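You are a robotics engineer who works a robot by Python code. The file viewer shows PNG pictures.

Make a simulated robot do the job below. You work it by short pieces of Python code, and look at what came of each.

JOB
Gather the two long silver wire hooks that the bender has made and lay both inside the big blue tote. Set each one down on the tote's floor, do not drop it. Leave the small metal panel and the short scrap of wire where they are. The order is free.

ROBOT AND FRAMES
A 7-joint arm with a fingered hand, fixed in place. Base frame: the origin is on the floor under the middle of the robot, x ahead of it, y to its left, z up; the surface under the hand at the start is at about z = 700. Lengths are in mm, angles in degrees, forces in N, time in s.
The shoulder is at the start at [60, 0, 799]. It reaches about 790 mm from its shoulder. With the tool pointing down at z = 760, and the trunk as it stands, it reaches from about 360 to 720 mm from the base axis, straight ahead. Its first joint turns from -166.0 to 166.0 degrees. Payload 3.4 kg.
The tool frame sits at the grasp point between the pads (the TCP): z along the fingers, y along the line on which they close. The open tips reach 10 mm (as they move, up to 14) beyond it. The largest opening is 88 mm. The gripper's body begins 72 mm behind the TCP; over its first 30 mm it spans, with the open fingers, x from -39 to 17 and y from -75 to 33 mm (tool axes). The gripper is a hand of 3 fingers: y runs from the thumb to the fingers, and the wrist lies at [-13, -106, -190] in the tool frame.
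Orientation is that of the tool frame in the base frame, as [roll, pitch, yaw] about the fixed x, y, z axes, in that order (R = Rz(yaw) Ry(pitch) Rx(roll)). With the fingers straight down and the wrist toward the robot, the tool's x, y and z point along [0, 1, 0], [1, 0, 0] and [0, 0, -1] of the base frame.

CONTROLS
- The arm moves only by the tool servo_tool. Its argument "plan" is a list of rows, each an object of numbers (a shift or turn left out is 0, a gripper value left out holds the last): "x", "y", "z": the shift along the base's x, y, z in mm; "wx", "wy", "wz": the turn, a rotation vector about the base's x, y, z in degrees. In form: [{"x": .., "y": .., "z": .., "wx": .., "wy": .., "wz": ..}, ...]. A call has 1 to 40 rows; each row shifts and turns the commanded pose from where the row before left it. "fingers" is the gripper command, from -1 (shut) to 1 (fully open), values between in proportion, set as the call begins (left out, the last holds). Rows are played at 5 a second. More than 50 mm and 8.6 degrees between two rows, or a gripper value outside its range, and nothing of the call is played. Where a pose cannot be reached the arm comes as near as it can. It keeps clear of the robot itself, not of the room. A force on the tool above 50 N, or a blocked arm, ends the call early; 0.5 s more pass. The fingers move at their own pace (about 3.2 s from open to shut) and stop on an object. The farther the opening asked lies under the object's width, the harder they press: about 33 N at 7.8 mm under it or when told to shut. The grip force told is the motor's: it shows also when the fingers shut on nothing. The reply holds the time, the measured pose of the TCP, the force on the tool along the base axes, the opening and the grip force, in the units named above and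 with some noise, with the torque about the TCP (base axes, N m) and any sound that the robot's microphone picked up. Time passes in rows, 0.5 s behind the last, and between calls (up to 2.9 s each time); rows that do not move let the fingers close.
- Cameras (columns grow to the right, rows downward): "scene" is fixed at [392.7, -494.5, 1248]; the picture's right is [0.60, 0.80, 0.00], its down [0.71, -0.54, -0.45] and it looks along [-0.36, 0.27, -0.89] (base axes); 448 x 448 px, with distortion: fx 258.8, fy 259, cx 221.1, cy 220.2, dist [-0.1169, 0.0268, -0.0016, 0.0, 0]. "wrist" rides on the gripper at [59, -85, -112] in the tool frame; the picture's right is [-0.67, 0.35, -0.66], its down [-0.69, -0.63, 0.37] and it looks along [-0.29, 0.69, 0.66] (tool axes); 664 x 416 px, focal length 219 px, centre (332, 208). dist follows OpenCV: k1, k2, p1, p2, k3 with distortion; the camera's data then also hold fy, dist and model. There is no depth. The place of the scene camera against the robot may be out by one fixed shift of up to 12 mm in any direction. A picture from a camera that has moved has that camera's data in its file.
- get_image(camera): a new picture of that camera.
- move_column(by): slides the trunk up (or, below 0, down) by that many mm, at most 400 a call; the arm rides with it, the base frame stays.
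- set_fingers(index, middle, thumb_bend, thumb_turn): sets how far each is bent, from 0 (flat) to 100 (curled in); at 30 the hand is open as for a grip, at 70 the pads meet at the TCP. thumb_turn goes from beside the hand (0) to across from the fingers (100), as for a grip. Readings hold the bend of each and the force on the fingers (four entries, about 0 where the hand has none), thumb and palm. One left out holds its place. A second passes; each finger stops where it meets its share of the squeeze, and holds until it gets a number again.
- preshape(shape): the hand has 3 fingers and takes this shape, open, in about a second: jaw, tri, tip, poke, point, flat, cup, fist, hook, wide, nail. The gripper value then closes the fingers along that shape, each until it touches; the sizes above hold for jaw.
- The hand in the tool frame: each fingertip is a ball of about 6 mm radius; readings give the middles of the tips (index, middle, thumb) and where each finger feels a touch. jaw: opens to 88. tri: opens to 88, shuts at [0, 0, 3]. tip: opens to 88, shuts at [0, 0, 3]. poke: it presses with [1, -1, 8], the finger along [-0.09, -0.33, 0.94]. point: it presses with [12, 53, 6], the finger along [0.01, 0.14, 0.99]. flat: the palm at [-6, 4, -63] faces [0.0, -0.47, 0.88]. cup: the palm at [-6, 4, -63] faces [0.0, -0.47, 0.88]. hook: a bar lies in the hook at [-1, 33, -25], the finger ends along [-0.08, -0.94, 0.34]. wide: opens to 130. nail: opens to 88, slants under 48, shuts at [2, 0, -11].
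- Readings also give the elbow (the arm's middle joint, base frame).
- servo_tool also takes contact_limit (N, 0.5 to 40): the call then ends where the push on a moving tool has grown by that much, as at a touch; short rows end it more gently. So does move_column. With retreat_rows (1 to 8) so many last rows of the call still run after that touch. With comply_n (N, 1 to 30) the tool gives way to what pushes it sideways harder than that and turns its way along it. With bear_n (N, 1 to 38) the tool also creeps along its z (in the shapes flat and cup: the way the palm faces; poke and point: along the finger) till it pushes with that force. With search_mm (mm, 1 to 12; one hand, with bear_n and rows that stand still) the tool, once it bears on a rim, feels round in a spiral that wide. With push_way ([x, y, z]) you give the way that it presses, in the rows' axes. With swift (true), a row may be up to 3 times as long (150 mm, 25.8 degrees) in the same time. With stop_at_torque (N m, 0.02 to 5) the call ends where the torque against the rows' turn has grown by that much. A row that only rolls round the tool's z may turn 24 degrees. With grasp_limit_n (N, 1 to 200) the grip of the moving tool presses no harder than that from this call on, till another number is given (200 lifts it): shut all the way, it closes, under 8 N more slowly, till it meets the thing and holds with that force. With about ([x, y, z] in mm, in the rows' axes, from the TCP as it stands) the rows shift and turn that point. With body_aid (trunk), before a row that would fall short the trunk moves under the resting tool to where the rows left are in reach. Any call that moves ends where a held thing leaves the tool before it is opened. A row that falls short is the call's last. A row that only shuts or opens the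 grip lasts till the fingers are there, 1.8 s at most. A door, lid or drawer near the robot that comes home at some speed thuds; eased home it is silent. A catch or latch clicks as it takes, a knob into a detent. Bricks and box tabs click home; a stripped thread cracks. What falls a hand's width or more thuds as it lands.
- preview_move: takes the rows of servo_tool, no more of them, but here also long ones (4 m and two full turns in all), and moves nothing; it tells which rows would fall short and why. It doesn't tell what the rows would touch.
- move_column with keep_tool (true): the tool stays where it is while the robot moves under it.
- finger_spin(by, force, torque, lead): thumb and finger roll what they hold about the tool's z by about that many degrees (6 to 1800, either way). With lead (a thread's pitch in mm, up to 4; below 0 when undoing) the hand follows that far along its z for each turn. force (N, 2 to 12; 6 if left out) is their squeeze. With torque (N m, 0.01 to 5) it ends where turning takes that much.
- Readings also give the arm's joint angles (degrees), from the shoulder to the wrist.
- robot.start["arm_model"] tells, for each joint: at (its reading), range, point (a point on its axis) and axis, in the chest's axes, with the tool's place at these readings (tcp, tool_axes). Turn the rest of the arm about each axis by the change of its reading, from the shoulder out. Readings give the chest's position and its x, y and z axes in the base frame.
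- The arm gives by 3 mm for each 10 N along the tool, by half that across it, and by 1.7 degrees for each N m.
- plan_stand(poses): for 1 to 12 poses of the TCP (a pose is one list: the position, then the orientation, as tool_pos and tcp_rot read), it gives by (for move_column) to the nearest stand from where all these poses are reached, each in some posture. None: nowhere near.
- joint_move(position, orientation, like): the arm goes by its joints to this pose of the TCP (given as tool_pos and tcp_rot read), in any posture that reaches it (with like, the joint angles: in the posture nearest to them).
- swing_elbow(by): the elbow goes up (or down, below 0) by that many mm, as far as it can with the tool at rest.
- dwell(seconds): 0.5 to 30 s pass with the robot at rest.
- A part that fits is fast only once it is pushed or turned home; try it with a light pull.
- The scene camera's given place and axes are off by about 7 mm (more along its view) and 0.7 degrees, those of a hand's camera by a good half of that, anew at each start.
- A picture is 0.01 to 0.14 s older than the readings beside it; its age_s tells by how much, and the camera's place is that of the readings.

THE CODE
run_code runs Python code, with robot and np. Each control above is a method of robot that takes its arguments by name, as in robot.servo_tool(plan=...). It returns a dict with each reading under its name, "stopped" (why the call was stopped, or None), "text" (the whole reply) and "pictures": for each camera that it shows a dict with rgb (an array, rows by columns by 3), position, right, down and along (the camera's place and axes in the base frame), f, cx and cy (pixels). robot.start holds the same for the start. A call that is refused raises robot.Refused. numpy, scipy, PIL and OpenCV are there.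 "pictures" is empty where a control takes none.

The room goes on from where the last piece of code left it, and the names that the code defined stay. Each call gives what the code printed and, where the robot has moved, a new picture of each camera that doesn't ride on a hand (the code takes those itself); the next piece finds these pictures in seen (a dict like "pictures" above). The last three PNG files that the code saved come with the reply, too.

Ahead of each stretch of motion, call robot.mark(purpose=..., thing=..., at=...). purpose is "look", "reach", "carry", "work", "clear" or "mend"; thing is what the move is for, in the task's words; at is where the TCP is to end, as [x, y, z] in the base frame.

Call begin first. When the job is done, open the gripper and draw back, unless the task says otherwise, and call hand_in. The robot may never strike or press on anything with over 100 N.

Request:
begin()

```text
The code runs in /workdir/runs/start0.
t: 0.0
tool_pos: [168.8, -379.1, 950.9]
tcp_rot: [-180.0, 0.0, 90.0]
ft_force: [0.4, 0.1, 0.2]
ft_torque: [0.01, 0.01, -0.03]
width: 87.5
grip_force: 0.0
shape: jaw
bend: [30.0, 30.0, 30.0, 97.0]
finger forces: [0.1, 0.0, 0.0, 0.0, 0.1, 0.1]
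fingertips: [[4.8, 48.8, 1.5], [-8.9, 50.3, 2.9], [0.5, -50.1, 1.3]]
joint angles: [79.6, 14.4, -12.8, 63.9, 40.9, 100.4, -83.7]
elbow: [68.0, -97.7, 1044.7]
trunk travel left (down, up): [-272.0, 318.0]
chest position: [0.1, -0.3, 799.5]
chest axes: [[1.0, 0.0, 0.0009], [0.0, 1.0, 0.0001], [-0.0009, -0.0001, 1.0]]
at 0 s; pictures: scene
```

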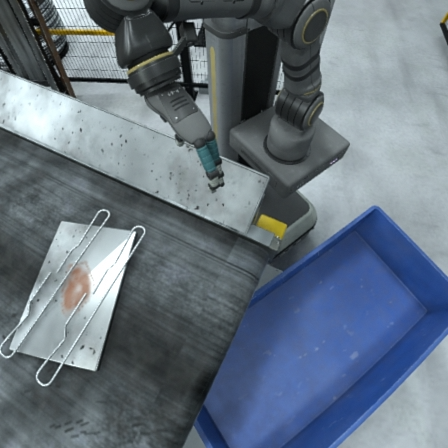

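```python
from PIL import Image
import cv2
print(robot.start.keys())
print(robot.start['arm_model'])
s=robot.get_image(camera='scene'); w=robot.get_image(camera='wrist')
print(s['text']); print(w['text'])
S=s['pictures']['scene']; W=w['pictures']['wrist']
for P in (S,W):
    print({k:v for k,v in P.items() if k!='rgb'})
Image.fromarray(S['rgb']).resize((1344,1344),Image.LANCZOS).save('s.png')
Image.fromarray(W['rgb']).resize((1328,832),Image.LANCZOS).save('w.png')
```

```text
dict_keys(['stopped', 'text', 't', 'tool_pos', 'tcp_rot', 'ft_force', 'ft_torque', 'width', 'grip_force', 'shape', 'bend', 'finger forces', 'fingertips', 'joint angles', 'elbow', 'trunk travel left (down, up)', 'chest position', 'chest axes', 'pictures', 'arm_model'])
{'at': [79.64, 14.39, -12.77, 63.86, 40.87, 100.42, -83.73], 'range': [[-164.0, 164.0], [-84.0, 118.0], [-147.0, 147.0], [2.0, 147.0], [-164.0, 164.0], [-115.0, 115.0], [-172.0, 172.0]], 'point': [[60.6, 0.1, -153.2], [60.7, 0.1, 0.3], [64.2, -19.0, 76.0], [70.9, -96.7, 244.2], [70.8, -186.8, 298.4], [66.0, -393.3, 342.6], [108.0, -393.3, 286.6]], 'axis': [[-0.0009, -0.0001, -1.0], [0.9837, 0.1799, -0.0009], [0.0455, -0.2444, 0.9686], [0.9978, -0.0352, -0.0558], [-0.0228, -0.9776, 0.2092], [0.7951, 0.1092, 0.5966], [0.6002, -0.0002, -0.7999]], 'slides': [False, False, False, False, False, False, False], 'tcp': [171.5, -380.7, 152.6], 'tool_axes': [[0.0002, 1.0, -0.0001], [1.0, -0.0002, -0.002], [-0.002, -0.0001, -1.0]]}
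taken
taken
{'position': array([ 392.7, -494.5, 1248. ]), 'right': array([0.6022, 0.7983, 0.    ]), 'down': array([ 0.7122, -0.5373, -0.4519]), 'along': array([-0.3607,  0.2721, -0.8921]), 'f': 258.8, 'cx': 221.1, 'cy': 220.2, 'fy': 259.0, 'dist': array([-0.1169,  0.0268, -0.0016,  0.    ,  0.    ]), 'model': 'radial', 'age_s': 0.044}
{'position': array([  86.3, -321.4, 1062.5]), 'right': array([ 0.3476, -0.6701,  0.6558]), 'down': array([-0.6297, -0.6851, -0.3664]), 'along': array([ 0.6948, -0.2856, -0.6601]), 'f': 219.3, 'cx': 332.0, 'cy': 208.0, 'age_s': 0.041}
at 0 s; pictures: s.png, w.png
```

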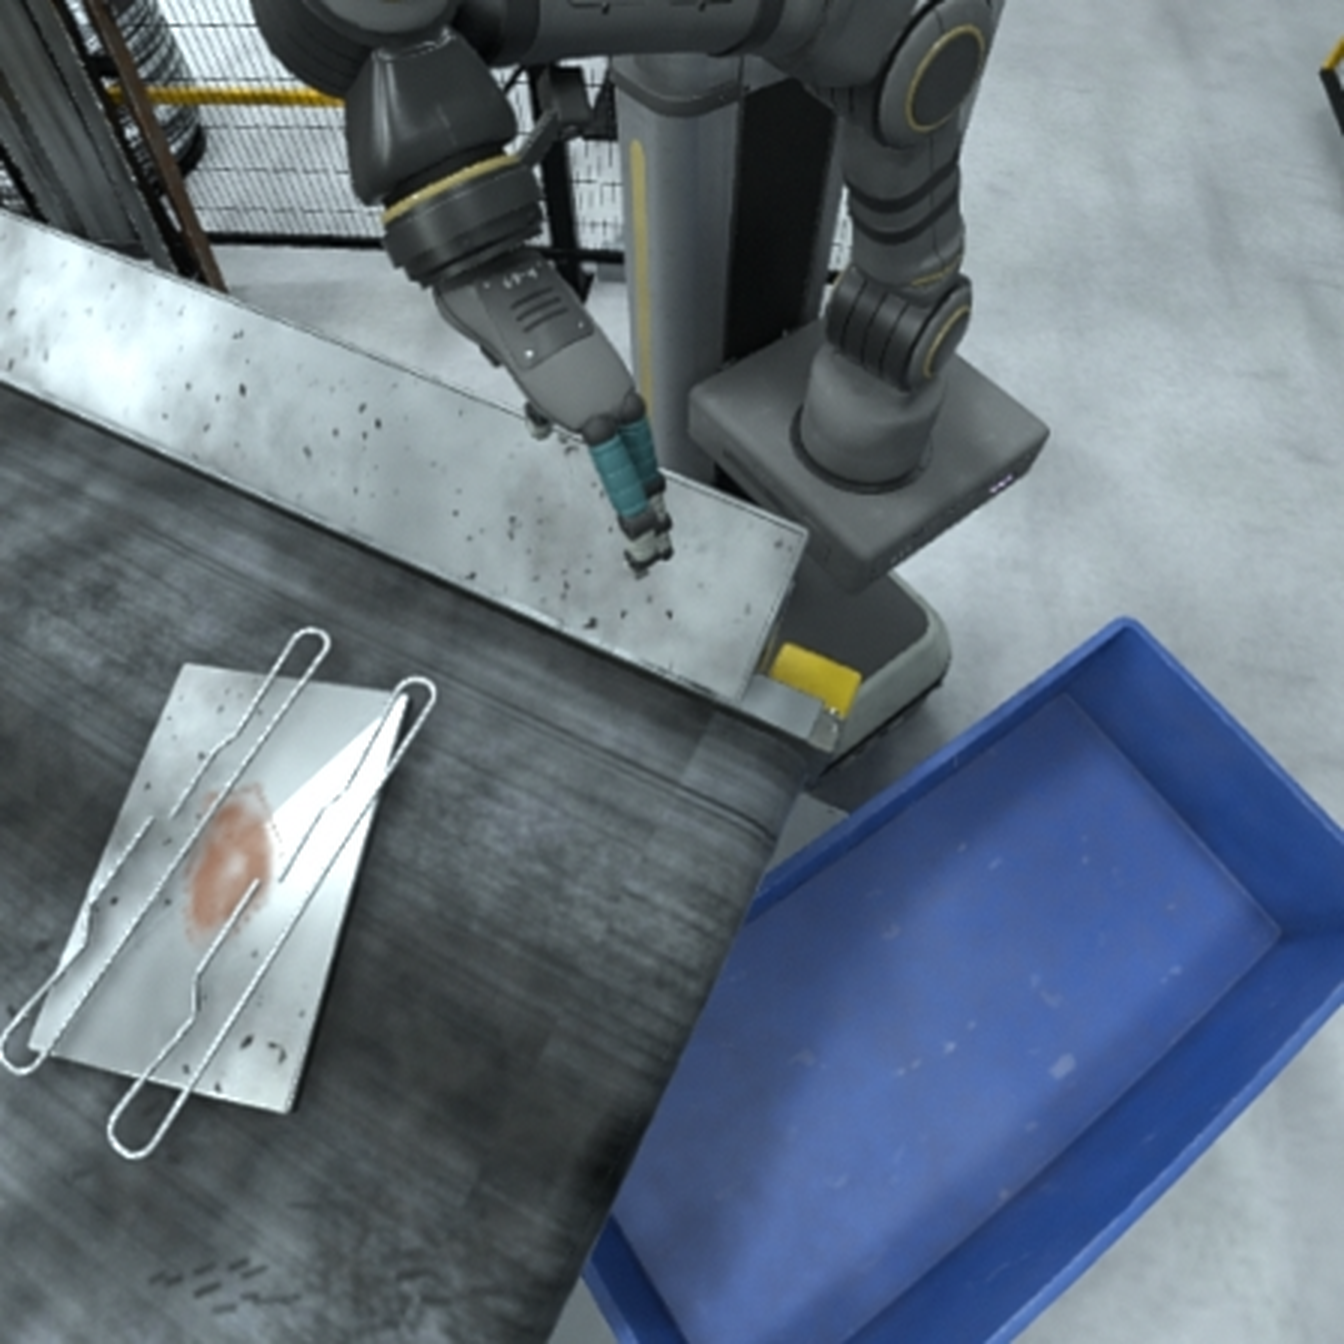

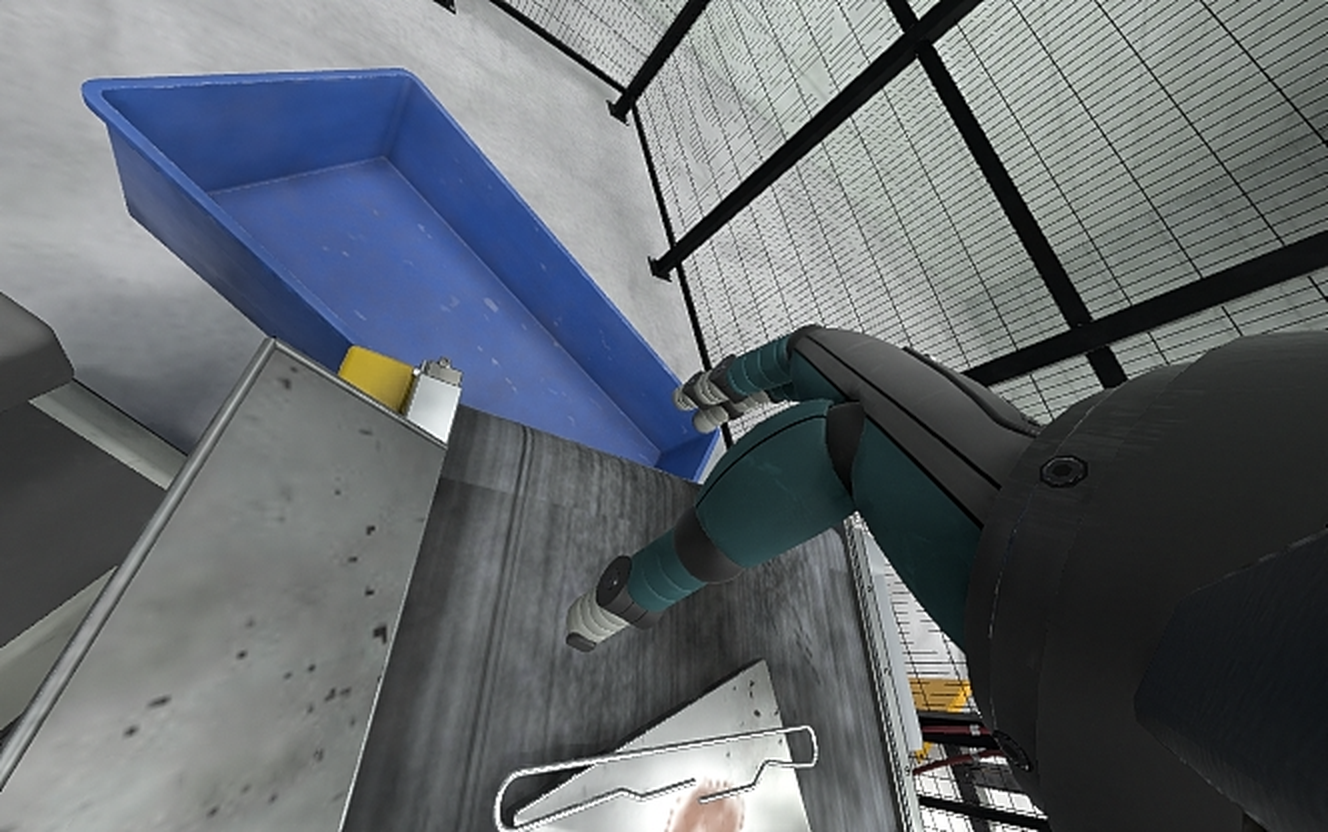

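```python
from scipy.spatial.transform import Rotation as Rot
np.set_printoptions(precision=1,suppress=True,linewidth=160)
def ray(P,u,v):
    if 'dist' in P:
        K=np.array([[P['f'],0,P['cx']],[0,P.get('fy',P['f']),P['cy']],[0,0,1]])
        x,y=cv2.undistortPointsIter(np.array([[[u,v]]],float),K,np.array(P['dist'],float),None,None,(3,100,1e-9))[0,0]
    else:
        x=(u-P['cx'])/P['f'];y=(v-P['cy'])/P['f']
    d=x*np.array(P['right'])+y*np.array(P['down'])+np.array(P['along'])
    return np.array(P['position'],float),d/np.linalg.norm(d)
def onz(P,u,v,z):
    o,d=ray(P,u,v); return o+d*(z-o[2])/d[2]
def proj(P,X):
    X=np.atleast_2d(X)-np.array(P['position'])
    x=X@P['right'];y=X@P['down'];z=X@P['along']
    x=x/z;y=y/z
    if 'dist' in P:
        k1,k2,p1,p2,k3=P['dist'];r2=x*x+y*y
        g=1+k1*r2+k2*r2**2+k3*r2**3
        x,y=x*g+2*p1*x*y+p2*(r2+2*x*x),y*g+p1*(r2+2*y*y)+2*p2*x*y
    return np.stack([P['cx']+P['f']*x,P['cy']+P.get('fy',P['f'])*y],1)
def tri(obs):
    A=np.zeros((3,3));b=np.zeros(3);rs=[]
    for P,u,v in obs:
        o,d=ray(P,u,v);M=np.eye(3)-np.outer(d,d);A+=M;b+=M@o;rs.append((o,M))
    X=np.linalg.solve(A,b)
    return X,[round(float(np.linalg.norm(M@(X-o))),1) for o,M in rs]
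def crop(P,x0,y0,x1,y1,k,name,grid=10):
    im=Image.fromarray(P['rgb']).crop((x0,y0,x1,y1)).resize(((x1-x0)*k,(y1-y0)*k),Image.BICUBIC)
    a=np.array(im).copy()
    if grid:
        for x in range((x0//grid+1)*grid,x1,grid):
            X=int((x-x0+.5)*k);cv2.line(a,(X,0),(X,8),(255,255,0),1);cv2.putText(a,str(x),(X-12,20),0,.35,(255,255,0),1)
        for y in range((y0//grid+1)*grid,y1,grid):
            Y=int((y-y0+.5)*k);cv2.line(a,(0,Y),(8,Y),(255,255,0),1);cv2.putText(a,str(y),(10,Y+4),0,.35,(255,255,0),1)
    Image.fromarray(a).save(name);return a
S0,W0=S,W
def s3(u,v): return (u+.5)/3-.5,(v+.5)/3-.5
def w2(u,v): return (u+.5)/2-.5,(v+.5)/2-.5
pairs={'panel c1':((408,695),(514,815)),'panel c2':((289,1112),(764,660)),
'tote rim near-left':((1126,620),(84,84)),'tote floor nl':((1066,692),(208,193)),'tote floor fl':((1281,932),(386,156)),
'shelf corner':((808,532),(273,339)),'hook end a':((281,880),(695,781)),'hook end b':((258,881),(700,800)),
'hookA end near':((424,680),(497,800)),'hookA end far':((127,1155),(816,745)),'spot':((1063,1065),(490,305)),'shelf c2':((737,706),(446,446))}
for k,(a,b) in pairs.items():
    print(k,*tri([(S,*s3(*a)),(W,*w2(*b))]))
crop(S,0,195,160,400,7,'s.png');crop(W,230,315,430,416,7,'w.png')
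```

```text
panel c1 [  88.3 -506.2  727.8] [1.7, 1.7]
panel c2 [ 288.8 -709.1  722.2] [1.6, 1.6]
tote rim near-left [371.7 130.  563.7] [3.2, 3.2]
tote floor nl [384.6  28.2 538.2] [3.8, 3.8]
tote floor fl [732.3  97.9 411.1] [3.9, 3.9]
shelf corner [ 194.5 -224.2  809. ] [4.0, 4.0]
hook end a [ 158.  -645.1  730.5] [1.9, 1.9]
hook end b [ 149.  -658.8  728.2] [1.0, 1.0]
hookA end near [  89.4 -489.3  733.5] [0.1, 0.1]
hookA end far [ 251.6 -808.5  724.5] [3.6, 3.6]
spot [ 661.4 -193.7  401. ] [3.9, 3.9]
shelf c2 [ 243.9 -318.8  732.1] [2.1, 2.1]
at 0 s; pictures: s.png, w.png
```

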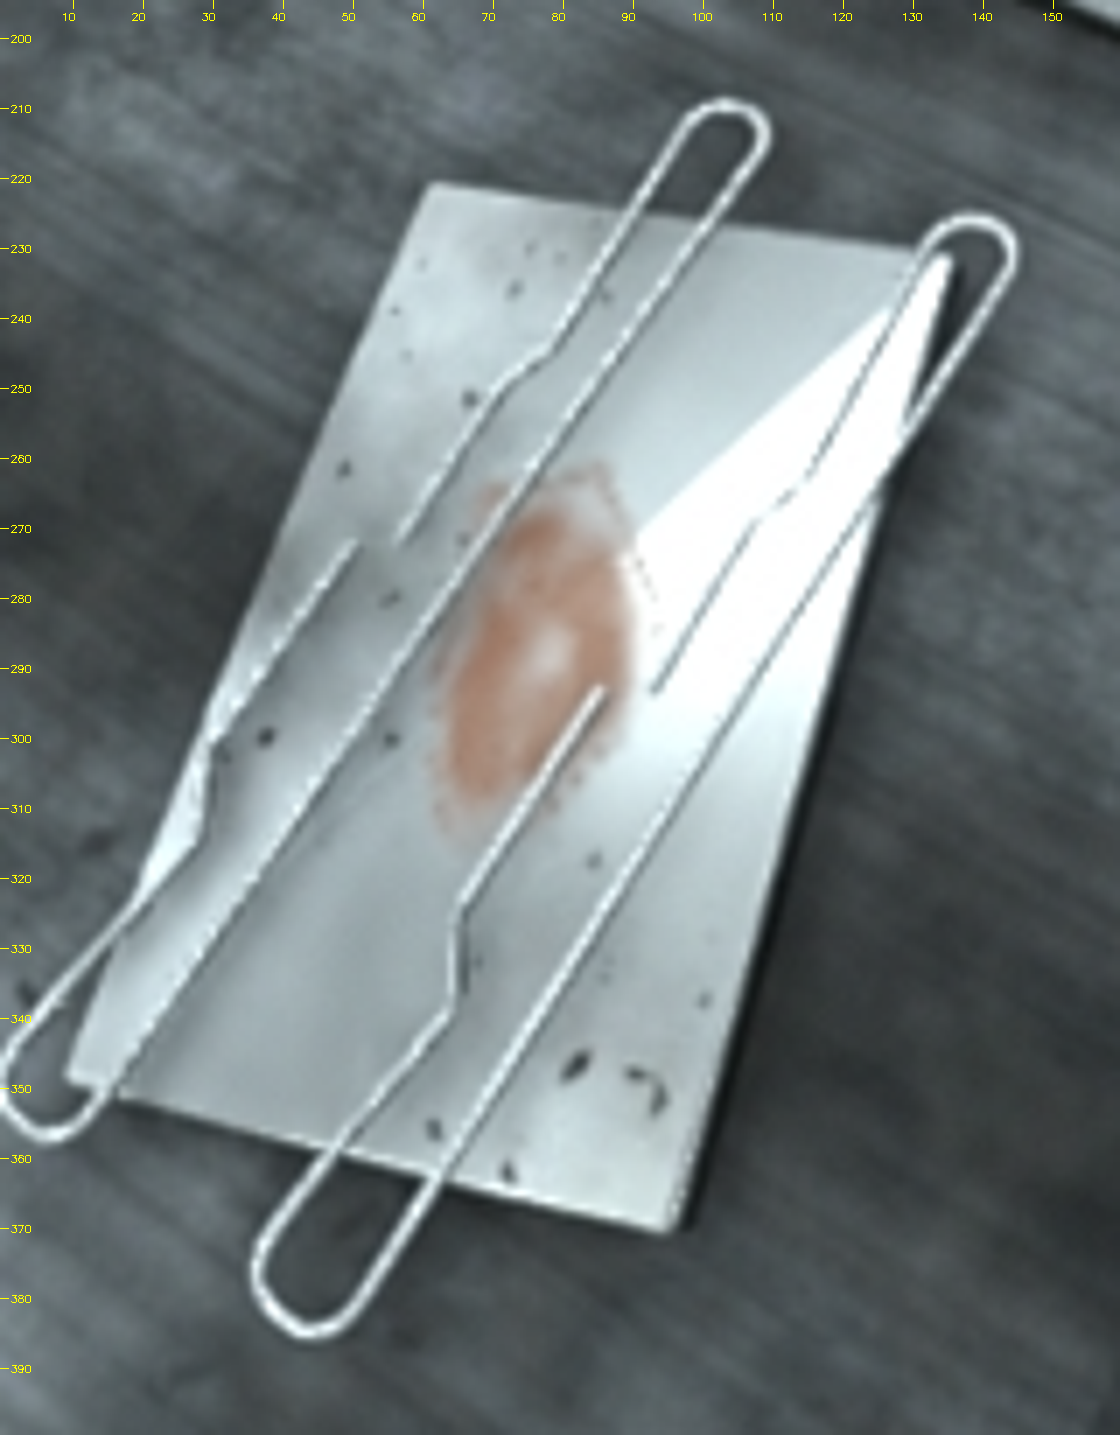

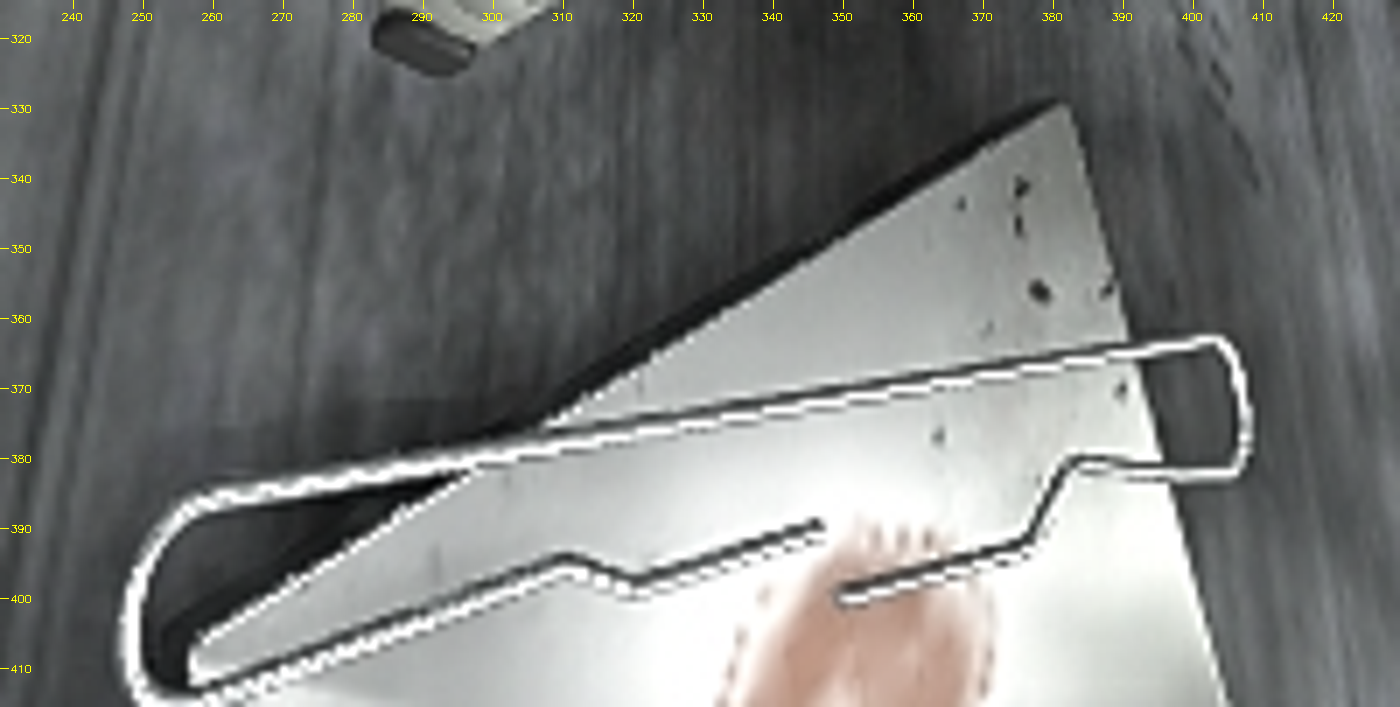

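```python
def c7(u,v,x0=0,y0=195,k=7): return x0+(u+.5)/k-.5,y0+(v+.5)/k-.5
hA={'spine0':(1010,272),'spine1':(352,1312),'end0':(985,222),'end1':(290,1328),'r0':(925,245),'k0a':(808,475),'k0b':(758,520),'tip0':(652,694),'tip1':(600,690),'k1b':(460,905),'k1a':(450,1012),'r1':(260,1250)}
hB={'spine0':(763,150),'spine1':(92,1112),'end0':(740,106),'end1':(30,1130),'r0':(685,125),'k0a':(552,350),'k0b':(503,385),'tip0':(398,542),'tip1':(354,542),'k1b':(210,745),'k1a':(195,842),'r1':(10,1050)}
HA={k:onz(S,*c7(*v),729) for k,v in hA.items()};HB={k:onz(S,*c7(*v),729) for k,v in hB.items()}
for H in(HA,HB):
    a=H['spine1']-H['spine0'];a/=np.linalg.norm(a);n=np.array([a[1],-a[0],0])
    print('dir',a*100,np.degrees(np.arctan2(a[1],a[0])))
    for k,v in H.items(): print(k,v,round((v-H['spine0'])@a,1),round((v-H['spine0'])@n,1))
for p in [(430,184),(950,256),(680,1232),(67,1078)]: print('panel',onz(S,*c7(*p),725))
for p in [(812,765),(745,920),(610,1215),(550,1340),(737,706),(0,385)]: print('table',onz(S,*s3(*p),700))
for z in (565,580):
  for p in [(1126,620),(1343,830),(765,880),(585,1265),(630,1343),(1343,1100),(1075,1343)]: print('rim',z,onz(S,*s3(*p),z))
  for p in [(84,84),(408,70),(720,432),(700,480),(265,335)]: print('rimW',z,onz(W,*w2(*p),z))
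for p in [(1066,692),(1281,932),(850,1340),(612,1220),(685,1335)]: print('floor',onz(S,*s3(*p),405))
for p in [(208,193),(386,156),(660,452)]: print('floorW',onz(W,*w2(*p),405))
def ortho(P,z,x0,x1,y0,y1,res):
    xs=np.arange(x1,x0,-res);ys=np.arange(y1,y0,-res)
    X,Y=np.meshgrid(xs,ys,indexing='ij');Q=np.stack([X.ravel(),Y.ravel(),np.full(X.size,z)],1)
    uv=proj(P,Q);D=(Q-P['position']);c=D@P['along']/np.linalg.norm(D,axis=1);uv[c<.4]=-10
    a=cv2.remap(P['rgb'],uv[:,0].reshape(X.shape).astype('f4'),uv[:,1].reshape(X.shape).astype('f4'),cv2.INTER_CUBIC)
    return a
Image.fromarray(ortho(S,700,-400,900,-1100,300,1.2)).save('s.png')
Image.fromarray(ortho(W,700,-400,900,-1100,300,1.2)).save('w.png')
crop(S,215,150,335,290,9,'c.png');
```

```text
dir [ 46.2 -88.7   0. ] -62.5156509256628
spine0 [ 106.1 -492.6  729. ] 0.0 0.0
spine1 [ 259.8 -788.1  729. ] 333.1 0.0
end0 [  85.8 -490.4  729. ] -11.3 17.0
end1 [ 253.9 -804.1  729. ] 344.6 12.7
r0 [  81.2 -510.2  729. ] 4.1 30.2
k0a [ 127.6 -576.5  729. ] 84.3 19.7
k0b [ 131.1 -595.6  729. ] 103.0 25.4
tip0 [ 159.6 -645.8  729. ] 160.6 23.3
tip1 [ 149.3 -658.3  729. ] 167.0 38.1
k1b [ 181.  -719.1  729. ] 235.5 38.1
k1a [ 205.8 -733.5  729. ] 259.7 22.7
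r1 [ 231.6 -803.9  729. ] 334.1 32.4
dir [ 46.4 -88.6   0. ] -62.385454758058074
spine0 [  17.3 -538.   729. ] 0.0 0.0
spine1 [ 171.4 -832.6  729. ] 332.5 -0.0
end0 [  -3.  -537.1  729. ] -10.2 17.5
end1 [ 165.6 -849.7  729. ] 345.0 13.1
r0 [  -7.9 -555.6  729. ] 4.0 30.5
k0a [  40.6 -626.1  729. ] 88.9 20.2
k0b [  42.  -644.3  729. ] 105.7 27.4
tip0 [  70.1 -692.9  729. ] 161.7 25.0
tip1 [  61.6 -704.8  729. ] 168.4 38.1
k1b [  94.1 -766.5  729. ] 238.1 37.8
k1a [ 118.5 -780.4  729. ] 261.7 22.7
r1 [ 141.7 -848.1  729. ] 332.5 33.5
panel [ -45.1 -638.7  725. ]
panel [  87.2 -505.5  725. ]
panel [ 291.6 -705.7  725. ]
panel [ 156.8 -838.5  725. ]
table [ 306.5 -291.5  700. ]
table [ 363.1 -402.8  700. ]
table [ 452.8 -581.3  700. ]
table [ 486.2 -648.8  700. ]
table [ 235.4 -305.7  700. ]
table [-530.  -701.2  700. ]
rim 565 [371.8 133.1 565. ]
rim 565 [657.8 126.6 565. ]
rim 565 [ 339.9 -344.7  565. ]
rim 565 [ 484.2 -637.6  565. ]
rim 565 [ 545.3 -640.9  565. ]
rim 565 [790.  -80.6 565. ]
rim 565 [ 750.9 -384.5  565. ]
rimW 565 [369.7 124.5 565. ]
rimW 565 [738.7 105.8 565. ]
rimW 565 [ 690.4 -654.1  565. ]
rimW 565 [ 562.5 -652.3  565. ]
rimW 565 [ 293.4 -132.3  565. ]
rim 580 [372.3 119.3 580. ]
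rim 580 [651.9 112.9 580. ]
rim 580 [ 341.1 -347.9  580. ]
rim 580 [ 482.2 -634.5  580. ]
rim 580 [ 542.  -637.7  580. ]
rim 580 [781.3 -89.7 580. ]
rim 580 [ 743.  -386.9  580. ]
rimW 580 [361.1 111.1 580. ]
rimW 580 [719.   92.9 580. ]
rimW 580 [ 672.2 -644.1  580. ]
rimW 580 [ 548.1 -642.3  580. ]
rimW 580 [ 287.2 -138.   580. ]
floor [383.5 131.9 405. ]
floor [736.2 107.1 405. ]
floor [ 700.6 -517.1  405. ]
floor [ 489.8 -629.   405. ]
floor [ 605.7 -631.9  405. ]
floorW [458.2 111.4 405. ]
floorW [735.5  97.2 405. ]
floorW [ 690.7 -636.9  405. ]
at 0 s; pictures: s.png, w.png, c.png
```

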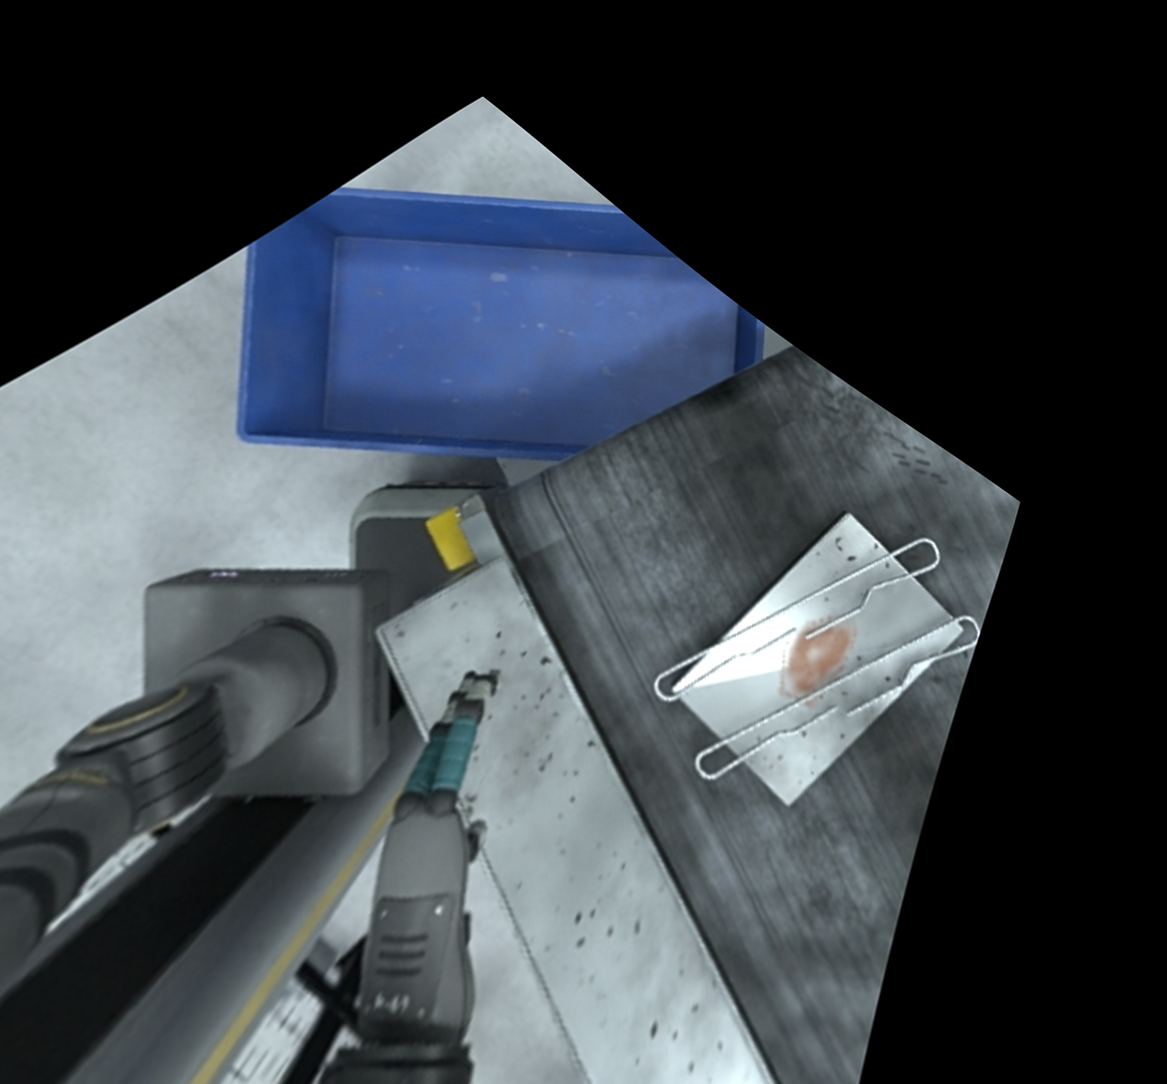

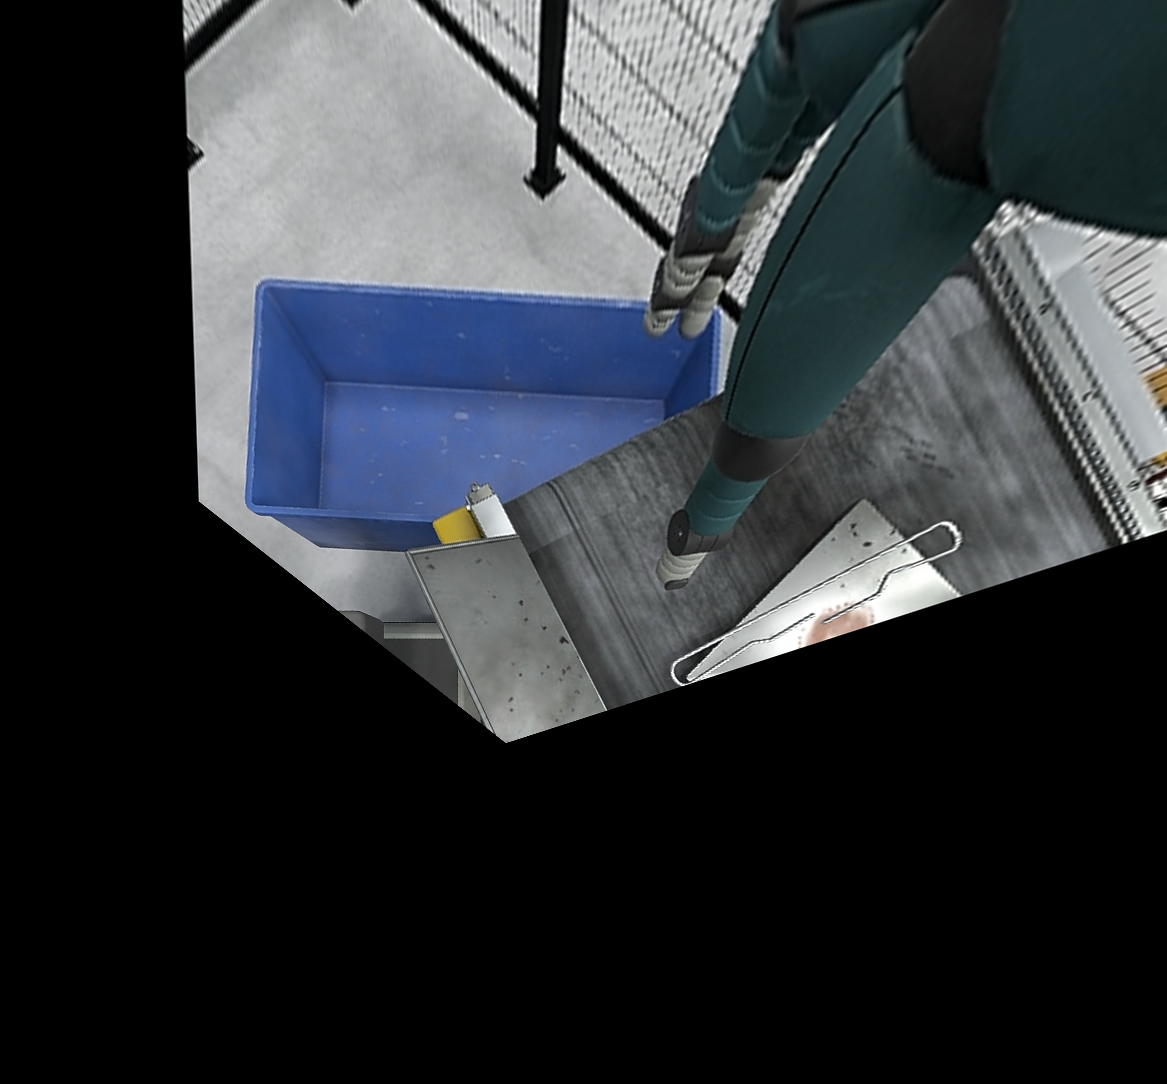

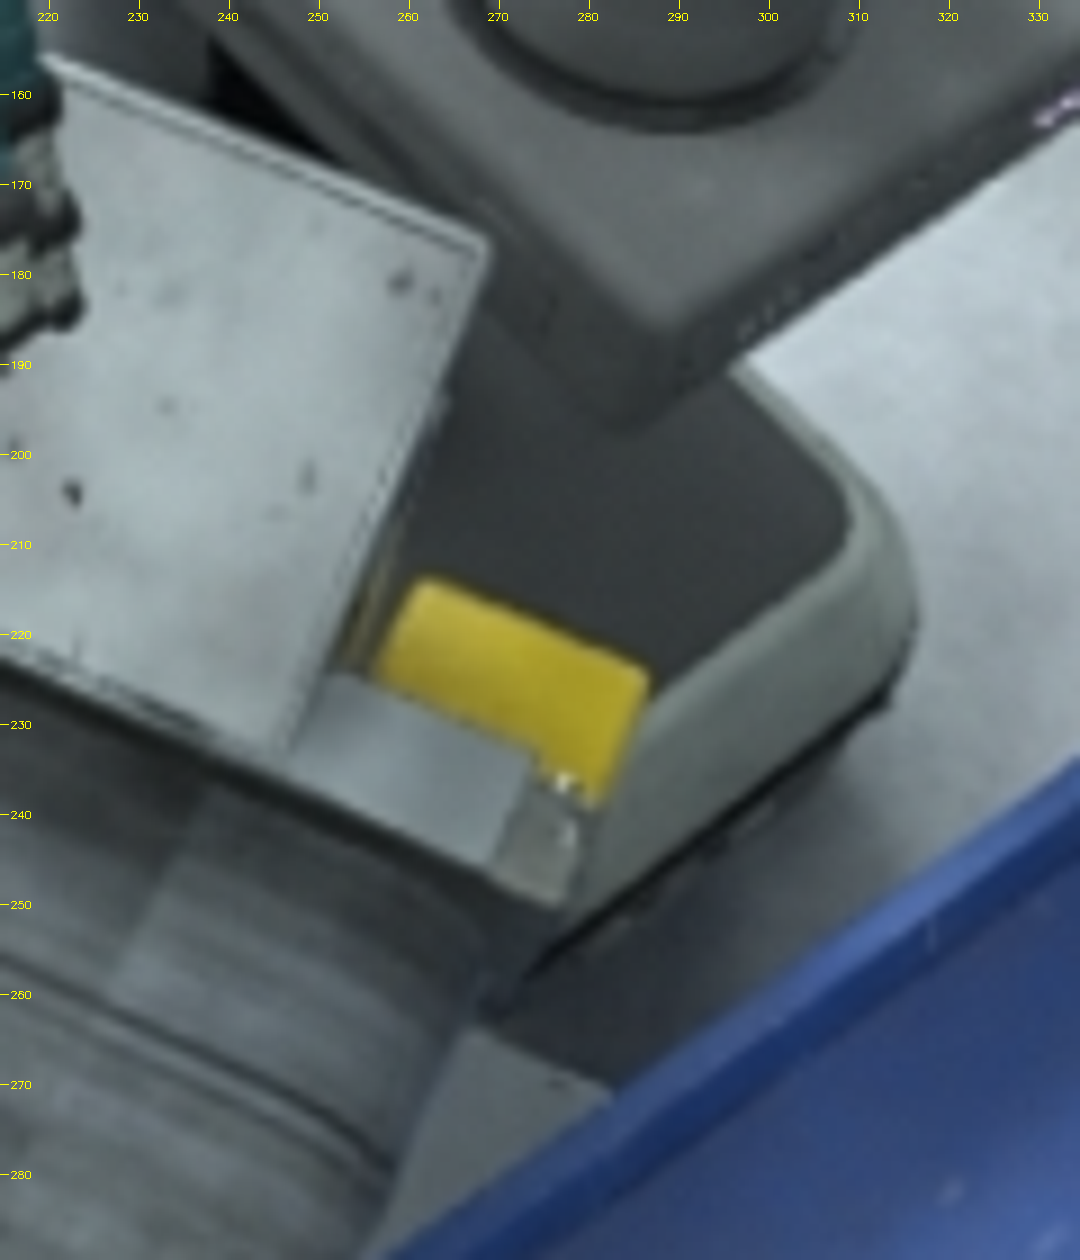

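```python
print('belt mark',*tri([(S,*s3(226,1308)),(W,*w2(822,655))]))
def frame(ydir,t=0,r=0):
    y=np.array([ydir[0],ydir[1],0.]);y/=np.linalg.norm(y);z=np.array([0,0,-1.]);x=np.cross(y,z)
    return Rot.from_matrix(np.stack([x,y,z],1))*Rot.from_euler('y',t,degrees=True)*Rot.from_euler('x',r,degrees=True)
def rpy(R): return [float(v) for v in R.as_euler('xyz',degrees=True)]
for nm,h in (('A',hA),('B',hB)):
    H={k:onz(S,*c7(*v),716) for k,v in h.items()}
    a=H['spine1']-H['spine0'];a/=np.linalg.norm(a);n=np.array([a[1],-a[0],0])
    for sg in (1,-1):
      for t in (0,10,20,30,40):
        out=[]
        for s_ in (20,50,80,100,120,140,160,180):
            p=H['spine0']+s_*a+12*n
            r=robot.plan_stand(poses=[[*map(float,p),*rpy(frame(sg*n,t*sg))]])
            out.append((s_,r.get('by')))
        print(nm,sg,t,out)
print(r)
crop(W,270,160,400,335,7,'w.png');crop(S,165,120,240,200,14,'s.png');
```

```text
belt mark [ 353.5 -801.1  719.2] [12.5, 12.5]
A 1 0 [(20, 100.0), (50, 100.0), (80, 100.0), (100, None), (120, None), (140, None), (160, None), (180, None)]
A 1 10 [(20, 0.0), (50, 100.0), (80, 100.0), (100, 100.0), (120, 100.0), (140, None), (160, None), (180, None)]
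A 1 20 [(20, 0.0), (50, 0.0), (80, 100.0), (100, 100.0), (120, 100.0), (140, 100.0), (160, None), (180, None)]
A 1 30 [(20, 0.0), (50, 0.0), (80, 0.0), (100, 100.0), (120, 100.0), (140, 100.0), (160, 100.0), (180, 0.0)]
A 1 40 [(20, 0.0), (50, 0.0), (80, 0.0), (100, 0.0), (120, 0.0), (140, 0.0), (160, 0.0), (180, 0.0)]
A -1 0 [(20, None), (50, None), (80, None), (100, None), (120, None), (140, None), (160, None), (180, None)]
A -1 10 [(20, None), (50, None), (80, None), (100, None), (120, None), (140, None), (160, None), (180, None)]
A -1 20 [(20, 100.0), (50, None), (80, None), (100, None), (120, None), (140, None), (160, None), (180, None)]
A -1 30 [(20, 100.0), (50, 100.0), (80, None), (100, None), (120, None), (140, None), (160, None), (180, None)]
A -1 40 [(20, 0.0), (50, 0.0), (80, 0.0), (100, 0.0), (120, None), (140, None), (160, None), (180, None)]
B 1 0 [(20, 100.0), (50, 100.0), (80, None), (100, None), (120, None), (140, None), (160, None), (180, None)]
B 1 10 [(20, 100.0), (50, 100.0), (80, 100.0), (100, None), (120, None), (140, None), (160, None), (180, None)]
B 1 20 [(20, 0.0), (50, 100.0), (80, 100.0), (100, 100.0), (120, 100.0), (140, None), (160, None), (180, None)]
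B 1 30 [(20, 0.0), (50, 0.0), (80, 100.0), (100, 100.0), (120, 100.0), (140, 0.0), (160, None), (180, None)]
B 1 40 [(20, 0.0), (50, 0.0), (80, 0.0), (100, 0.0), (120, 0.0), (140, 0.0), (160, 0.0), (180, 0.0)]
B -1 0 [(20, None), (50, None), (80, None), (100, None), (120, None), (140, None), (160, None), (180, None)]
B -1 10 [(20, None), (50, None), (80, None), (100, None), (120, None), (140, None), (160, None), (180, None)]
B -1 20 [(20, None), (50, None), (80, None), (100, None), (120, None), (140, None), (160, None), (180, None)]
B -1 30 [(20, None), (50, None), (80, None), (100, None), (120, None), (140, None), (160, None), (180, None)]
B -1 40 [(20, None), (50, None), (80, None), (100, None), (120, None), (140, None), (160, None), (180, None)]
{'stopped': None, 'text': 'by: None', 'by': None, 'pictures': {}}
at 0 s; pictures: scene, w.png, s.png
```

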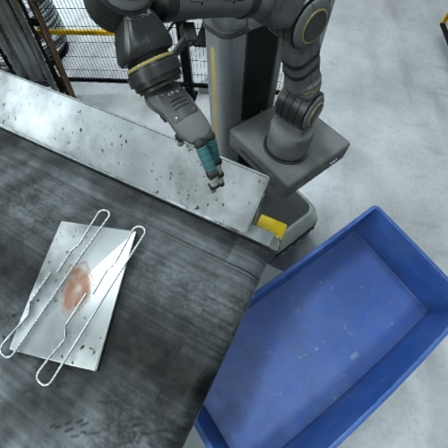

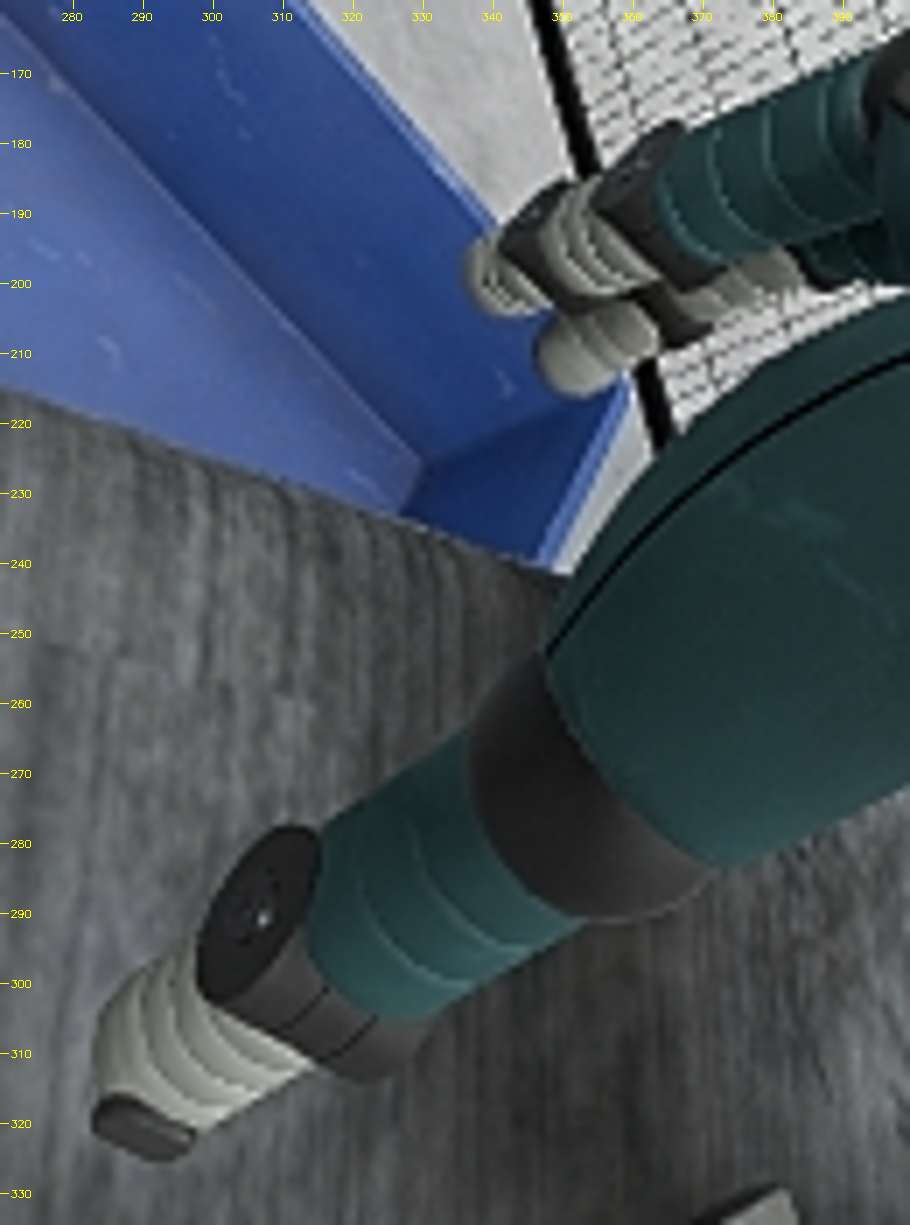

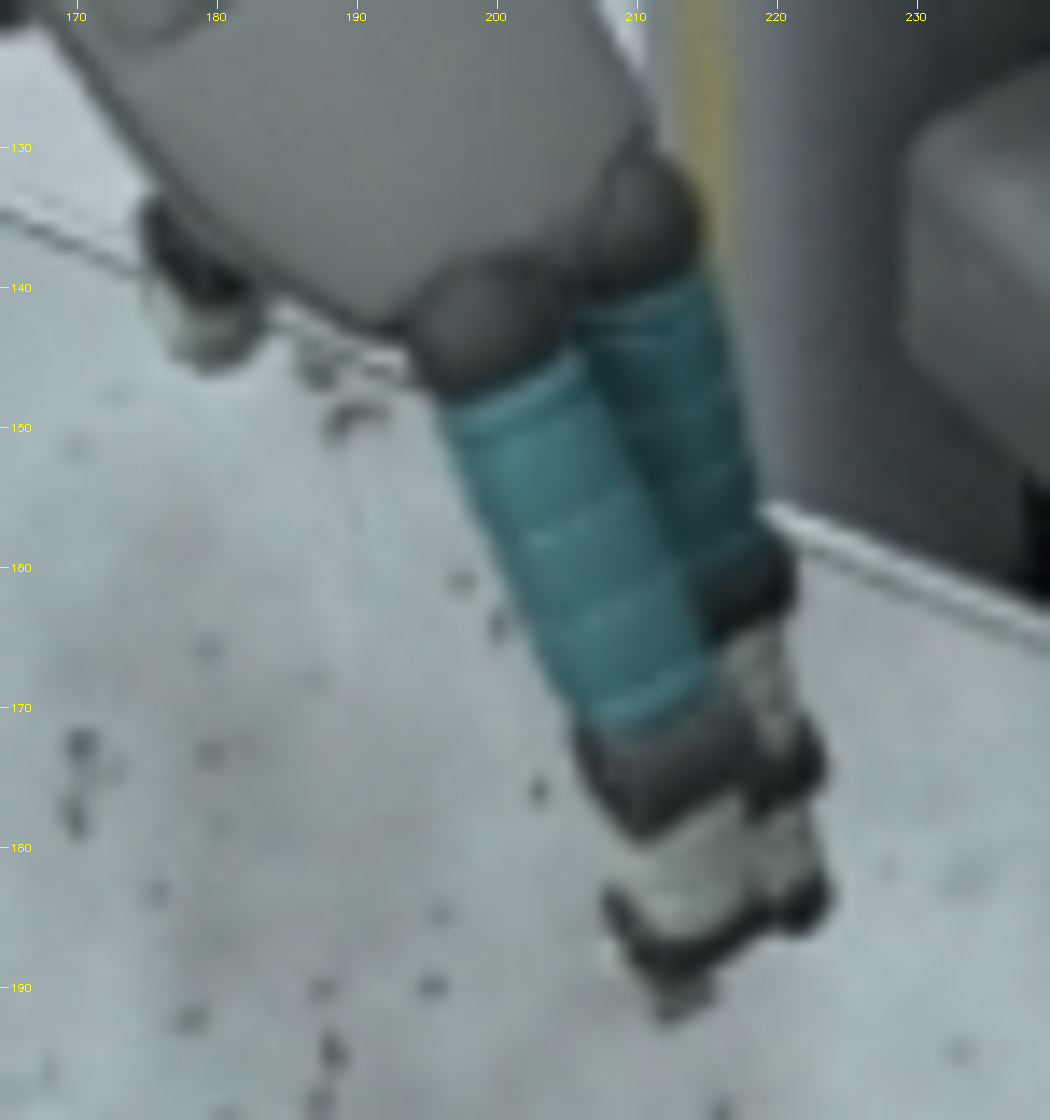

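```python
AM=robot.start['arm_model'];q0=np.array(AM['at']);PT=np.array(AM['point']);AX=np.array(AM['axis']);RG=np.array(AM['range'])
def fk(q,cz=799.5):
    R=np.eye(3);t=np.array([0,0,cz]);pts=[];axs=[]
    for i in range(7):
        pts.append(R@PT[i]+t);axs.append(R@AX[i])
        Ri=Rot.from_rotvec(AX[i]/np.linalg.norm(AX[i])*np.radians(q[i]-q0[i])).as_matrix()
        t=t+R@(PT[i]-Ri@PT[i]);R=R@Ri
    return R@np.array(AM['tcp'])+t,Rot.from_matrix(R@np.array(AM['tool_axes']).T),np.array(pts),np.array(axs)
def ik(q,p,R,cz=799.5,it=30):
    q=np.array(q,float)
    for _ in range(it):
        p1,R1,pts,axs=fk(q,cz)
        e=np.r_[(p-p1)/300,(R*R1.inv()).as_rotvec()]
        if np.linalg.norm(e)<1e-4:break
        J=np.vstack([np.cross(axs,p1-pts).T/300,axs.T])
        dq=np.degrees(J.T@np.linalg.solve(J@J.T+1e-3*np.eye(6),e))
        q=np.clip(q+dq*min(1,10/np.abs(dq).max()),RG[:,0],RG[:,1])
    return q,np.linalg.norm(e[:3])*300
def pose(r): return np.array(r['tool_pos'],float),Rot.from_euler('xyz',r['tcp_rot'],degrees=True)
def rows_from(ps,Rs):
    out=[]
    for i in range(1,len(ps)):
        d=ps[i]-ps[i-1];w=(Rs[i]*Rs[i-1].inv()).as_rotvec(degrees=True)
        out.append(dict(zip(('x','y','z','wx','wy','wz'),map(float,np.r_[d,w]))))
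    return out
def fr(yaw,t,r=0): return frame([np.cos(np.radians(yaw)),np.sin(np.radians(yaw))],t,r)
def ease(N,k=0.2):
    v=np.minimum(1,np.minimum((np.arange(N)+.5),(N-np.arange(N)-.5))/(k*N));return np.r_[0,np.cumsum(v)/v.sum()]
p0,R0=pose(robot.start)
ft=np.array(robot.start['fingertips']);F=p0+R0.apply(ft)
print(proj(W,F),proj(S,F),proj(S,[[60,0,799]]))
HA={k:onz(S,*c7(*v),720) for k,v in hA.items()}
a=HA['spine1']-HA['spine0'];a/=np.linalg.norm(a);n=np.array([a[1],-a[0],0])
g=HA['spine0']+176*a+19*n;print(g)
hov=g+np.array([0,0,90])-50*a
u=ease(24)
ps=[p0+(hov-p0)*np.array([x,x,x**1.5]) for x in u];Rs=[fr(-152.5*x,40*x) for x in u]
ps2=ps+[hov+(g-hov)*x for x in(.33,.66,1)];Rs2=Rs+[Rs[-1]]*3
q=q0
for i,(p,R) in enumerate(zip(ps2,Rs2)):
    q,e=ik(q,p,R);pts=fk(q)[2]
    if i%3==0:print(i,q,round(e,1),'elb',pts[3],'wr',pts[5])
print(robot.preview_move(plan=rows_from(ps2,Rs2)))
```

```text
[[340.4 201.9]
 [350.4 212.6]
 [284.7 324.4]] [[214.3 181.4]
 [207.1 187.6]
 [174.4 141.2]] [[295.5 105.2]]
[ 165.5 -657.5  720. ]
0 [ 79.9  13.8 -12.9  64.9  40.9 100.3 -84.3] 0.0 elb [  70.   -94.4 1044.6] wr [  62.9 -391.7 1140.7]
3 [ 79.8  14.8 -13.8  64.1  41.   97.7 -77.8] 0.0 elb [  70.4  -98.4 1043.1] wr [  60.1 -395.7 1138.6]
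6 [ 79.   16.5 -16.5  64.5  41.   88.9 -60.1] 0.0 elb [  71.4 -105.1 1040.2] wr [  53.  -405.1 1126. ]
9 [ 76.9  16.8 -19.6  68.6  39.9  76.3 -40.6] 0.0 elb [  73.8 -105.7 1039.8] wr [  49.7 -410.6 1103.8]
12 [ 72.9  16.1 -22.8  75.2  37.2  61.1 -20. ] 0.0 elb [  78.4 -101.6 1041.3] wr [  55.9 -411.5 1075.1]
15 [ 66.1  16.2 -27.   81.9  30.7  44.3   5. ] 0.0 elb [  88.1  -99.4 1041.3] wr [  76.2 -411.7 1040.6]
18 [ 53.4  21.  -37.5  85.4  17.8  30.5  40.1] 0.0 elb [ 114.8 -107.6 1033.1] wr [ 113.  -418.5 1001. ]
21 [ 39.7  35.  -54.4  82.3  11.2  27.7  74.6] 0.0 elb [ 170.7 -127.3 1001.4] wr [ 157.9 -437.   961.9]
24 [ 37.2  42.3 -59.6  79.1  11.7  29.8  85.4] 0.0 elb [ 192.7 -137.2  980.7] wr [ 175.6 -447.4  947.3]
27 [ 45.3  58.9 -53.8  67.3  16.2  26.5  91.4] 0.0 elb [ 205.4 -185.1  917. ] wr [ 198.7 -491.8  857.3]
{'stopped': None, 'text': 'every row is in reach\nfingertips at the last pose, as now bent (base frame): [[126.0, -686.0, 722.0], [120.0, -678.0, 712.0], [212.0, -637.0, 720.0]]', 'every row is in reach': '', 'fingertips at the last pose, as now bent (base frame)': [[126.0, -686.0, 722.0], [120.0, -678.0, 712.0], [212.0, -637.0, 720.0]], 'pictures': {}}
at 0 s; pictures: scene
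```

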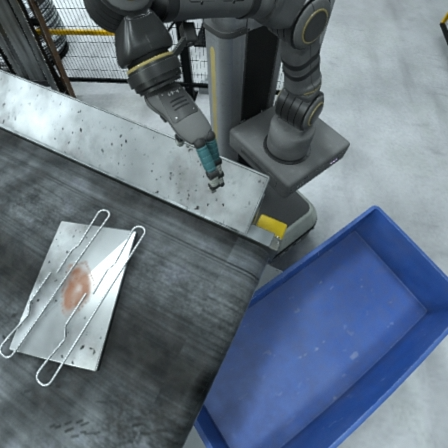

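```python
robot.mark(purpose='reach',thing='first long silver wire hook',at=[165,-657,720])
r=robot.preshape(shape='tip');print(r['text'])
def snap():
    s=robot.get_image(camera='scene');w=robot.get_image(camera='wrist')
    return s['pictures']['scene'],w['pictures']['wrist']
S1,W1=snap();r1=r
crop(W1,270,160,420,335,7,'w.png');crop(S1,160,115,240,200,13,'s.png');
p,R=pose(r);F=p+R.apply(r['fingertips']);print(proj(W1,F),proj(S1,F))
```

```text
t: 0.9
tool_pos: [170.3, -382.0, 951.0]
tcp_rot: [-180.0, 0.0, 90.0]
ft_force: [-0.7, -0.4, 0.4]
ft_torque: [-0.01, -0.04, -0.01]
width: 88.1
grip_force: 0.2
shape: tip
bend: [31.0, 90.0, 33.0, 97.0]
finger forces: [0.0, 0.0, 0.1, 0.0, 0.0, 0.0]
fingertips: [[0.3, 49.3, 2.3], [-8.1, -3.0, -34.8], [0.5, -50.1, 1.3]]
joint angles: [79.6, 14.3, -12.7, 64.0, 40.9, 100.3, -83.7]
elbow: [68.0, -97.7, 1044.7]
trunk travel left (down, up): [-272.0, 318.0]
chest position: [0.1, -0.3, 799.5]
chest axes: [[1.0, 0.0, 0.0009], [0.0, 1.0, 0.0001], [-0.0009, -0.0001, 1.0]]
[[346.4 207.4]
 [373.6 250.7]
 [290.2 325.7]] [[210.9 185.3]
 [182.1 147. ]
 [173.4 142.6]]
at 1 s; pictures: scene, w.png, s.png
```

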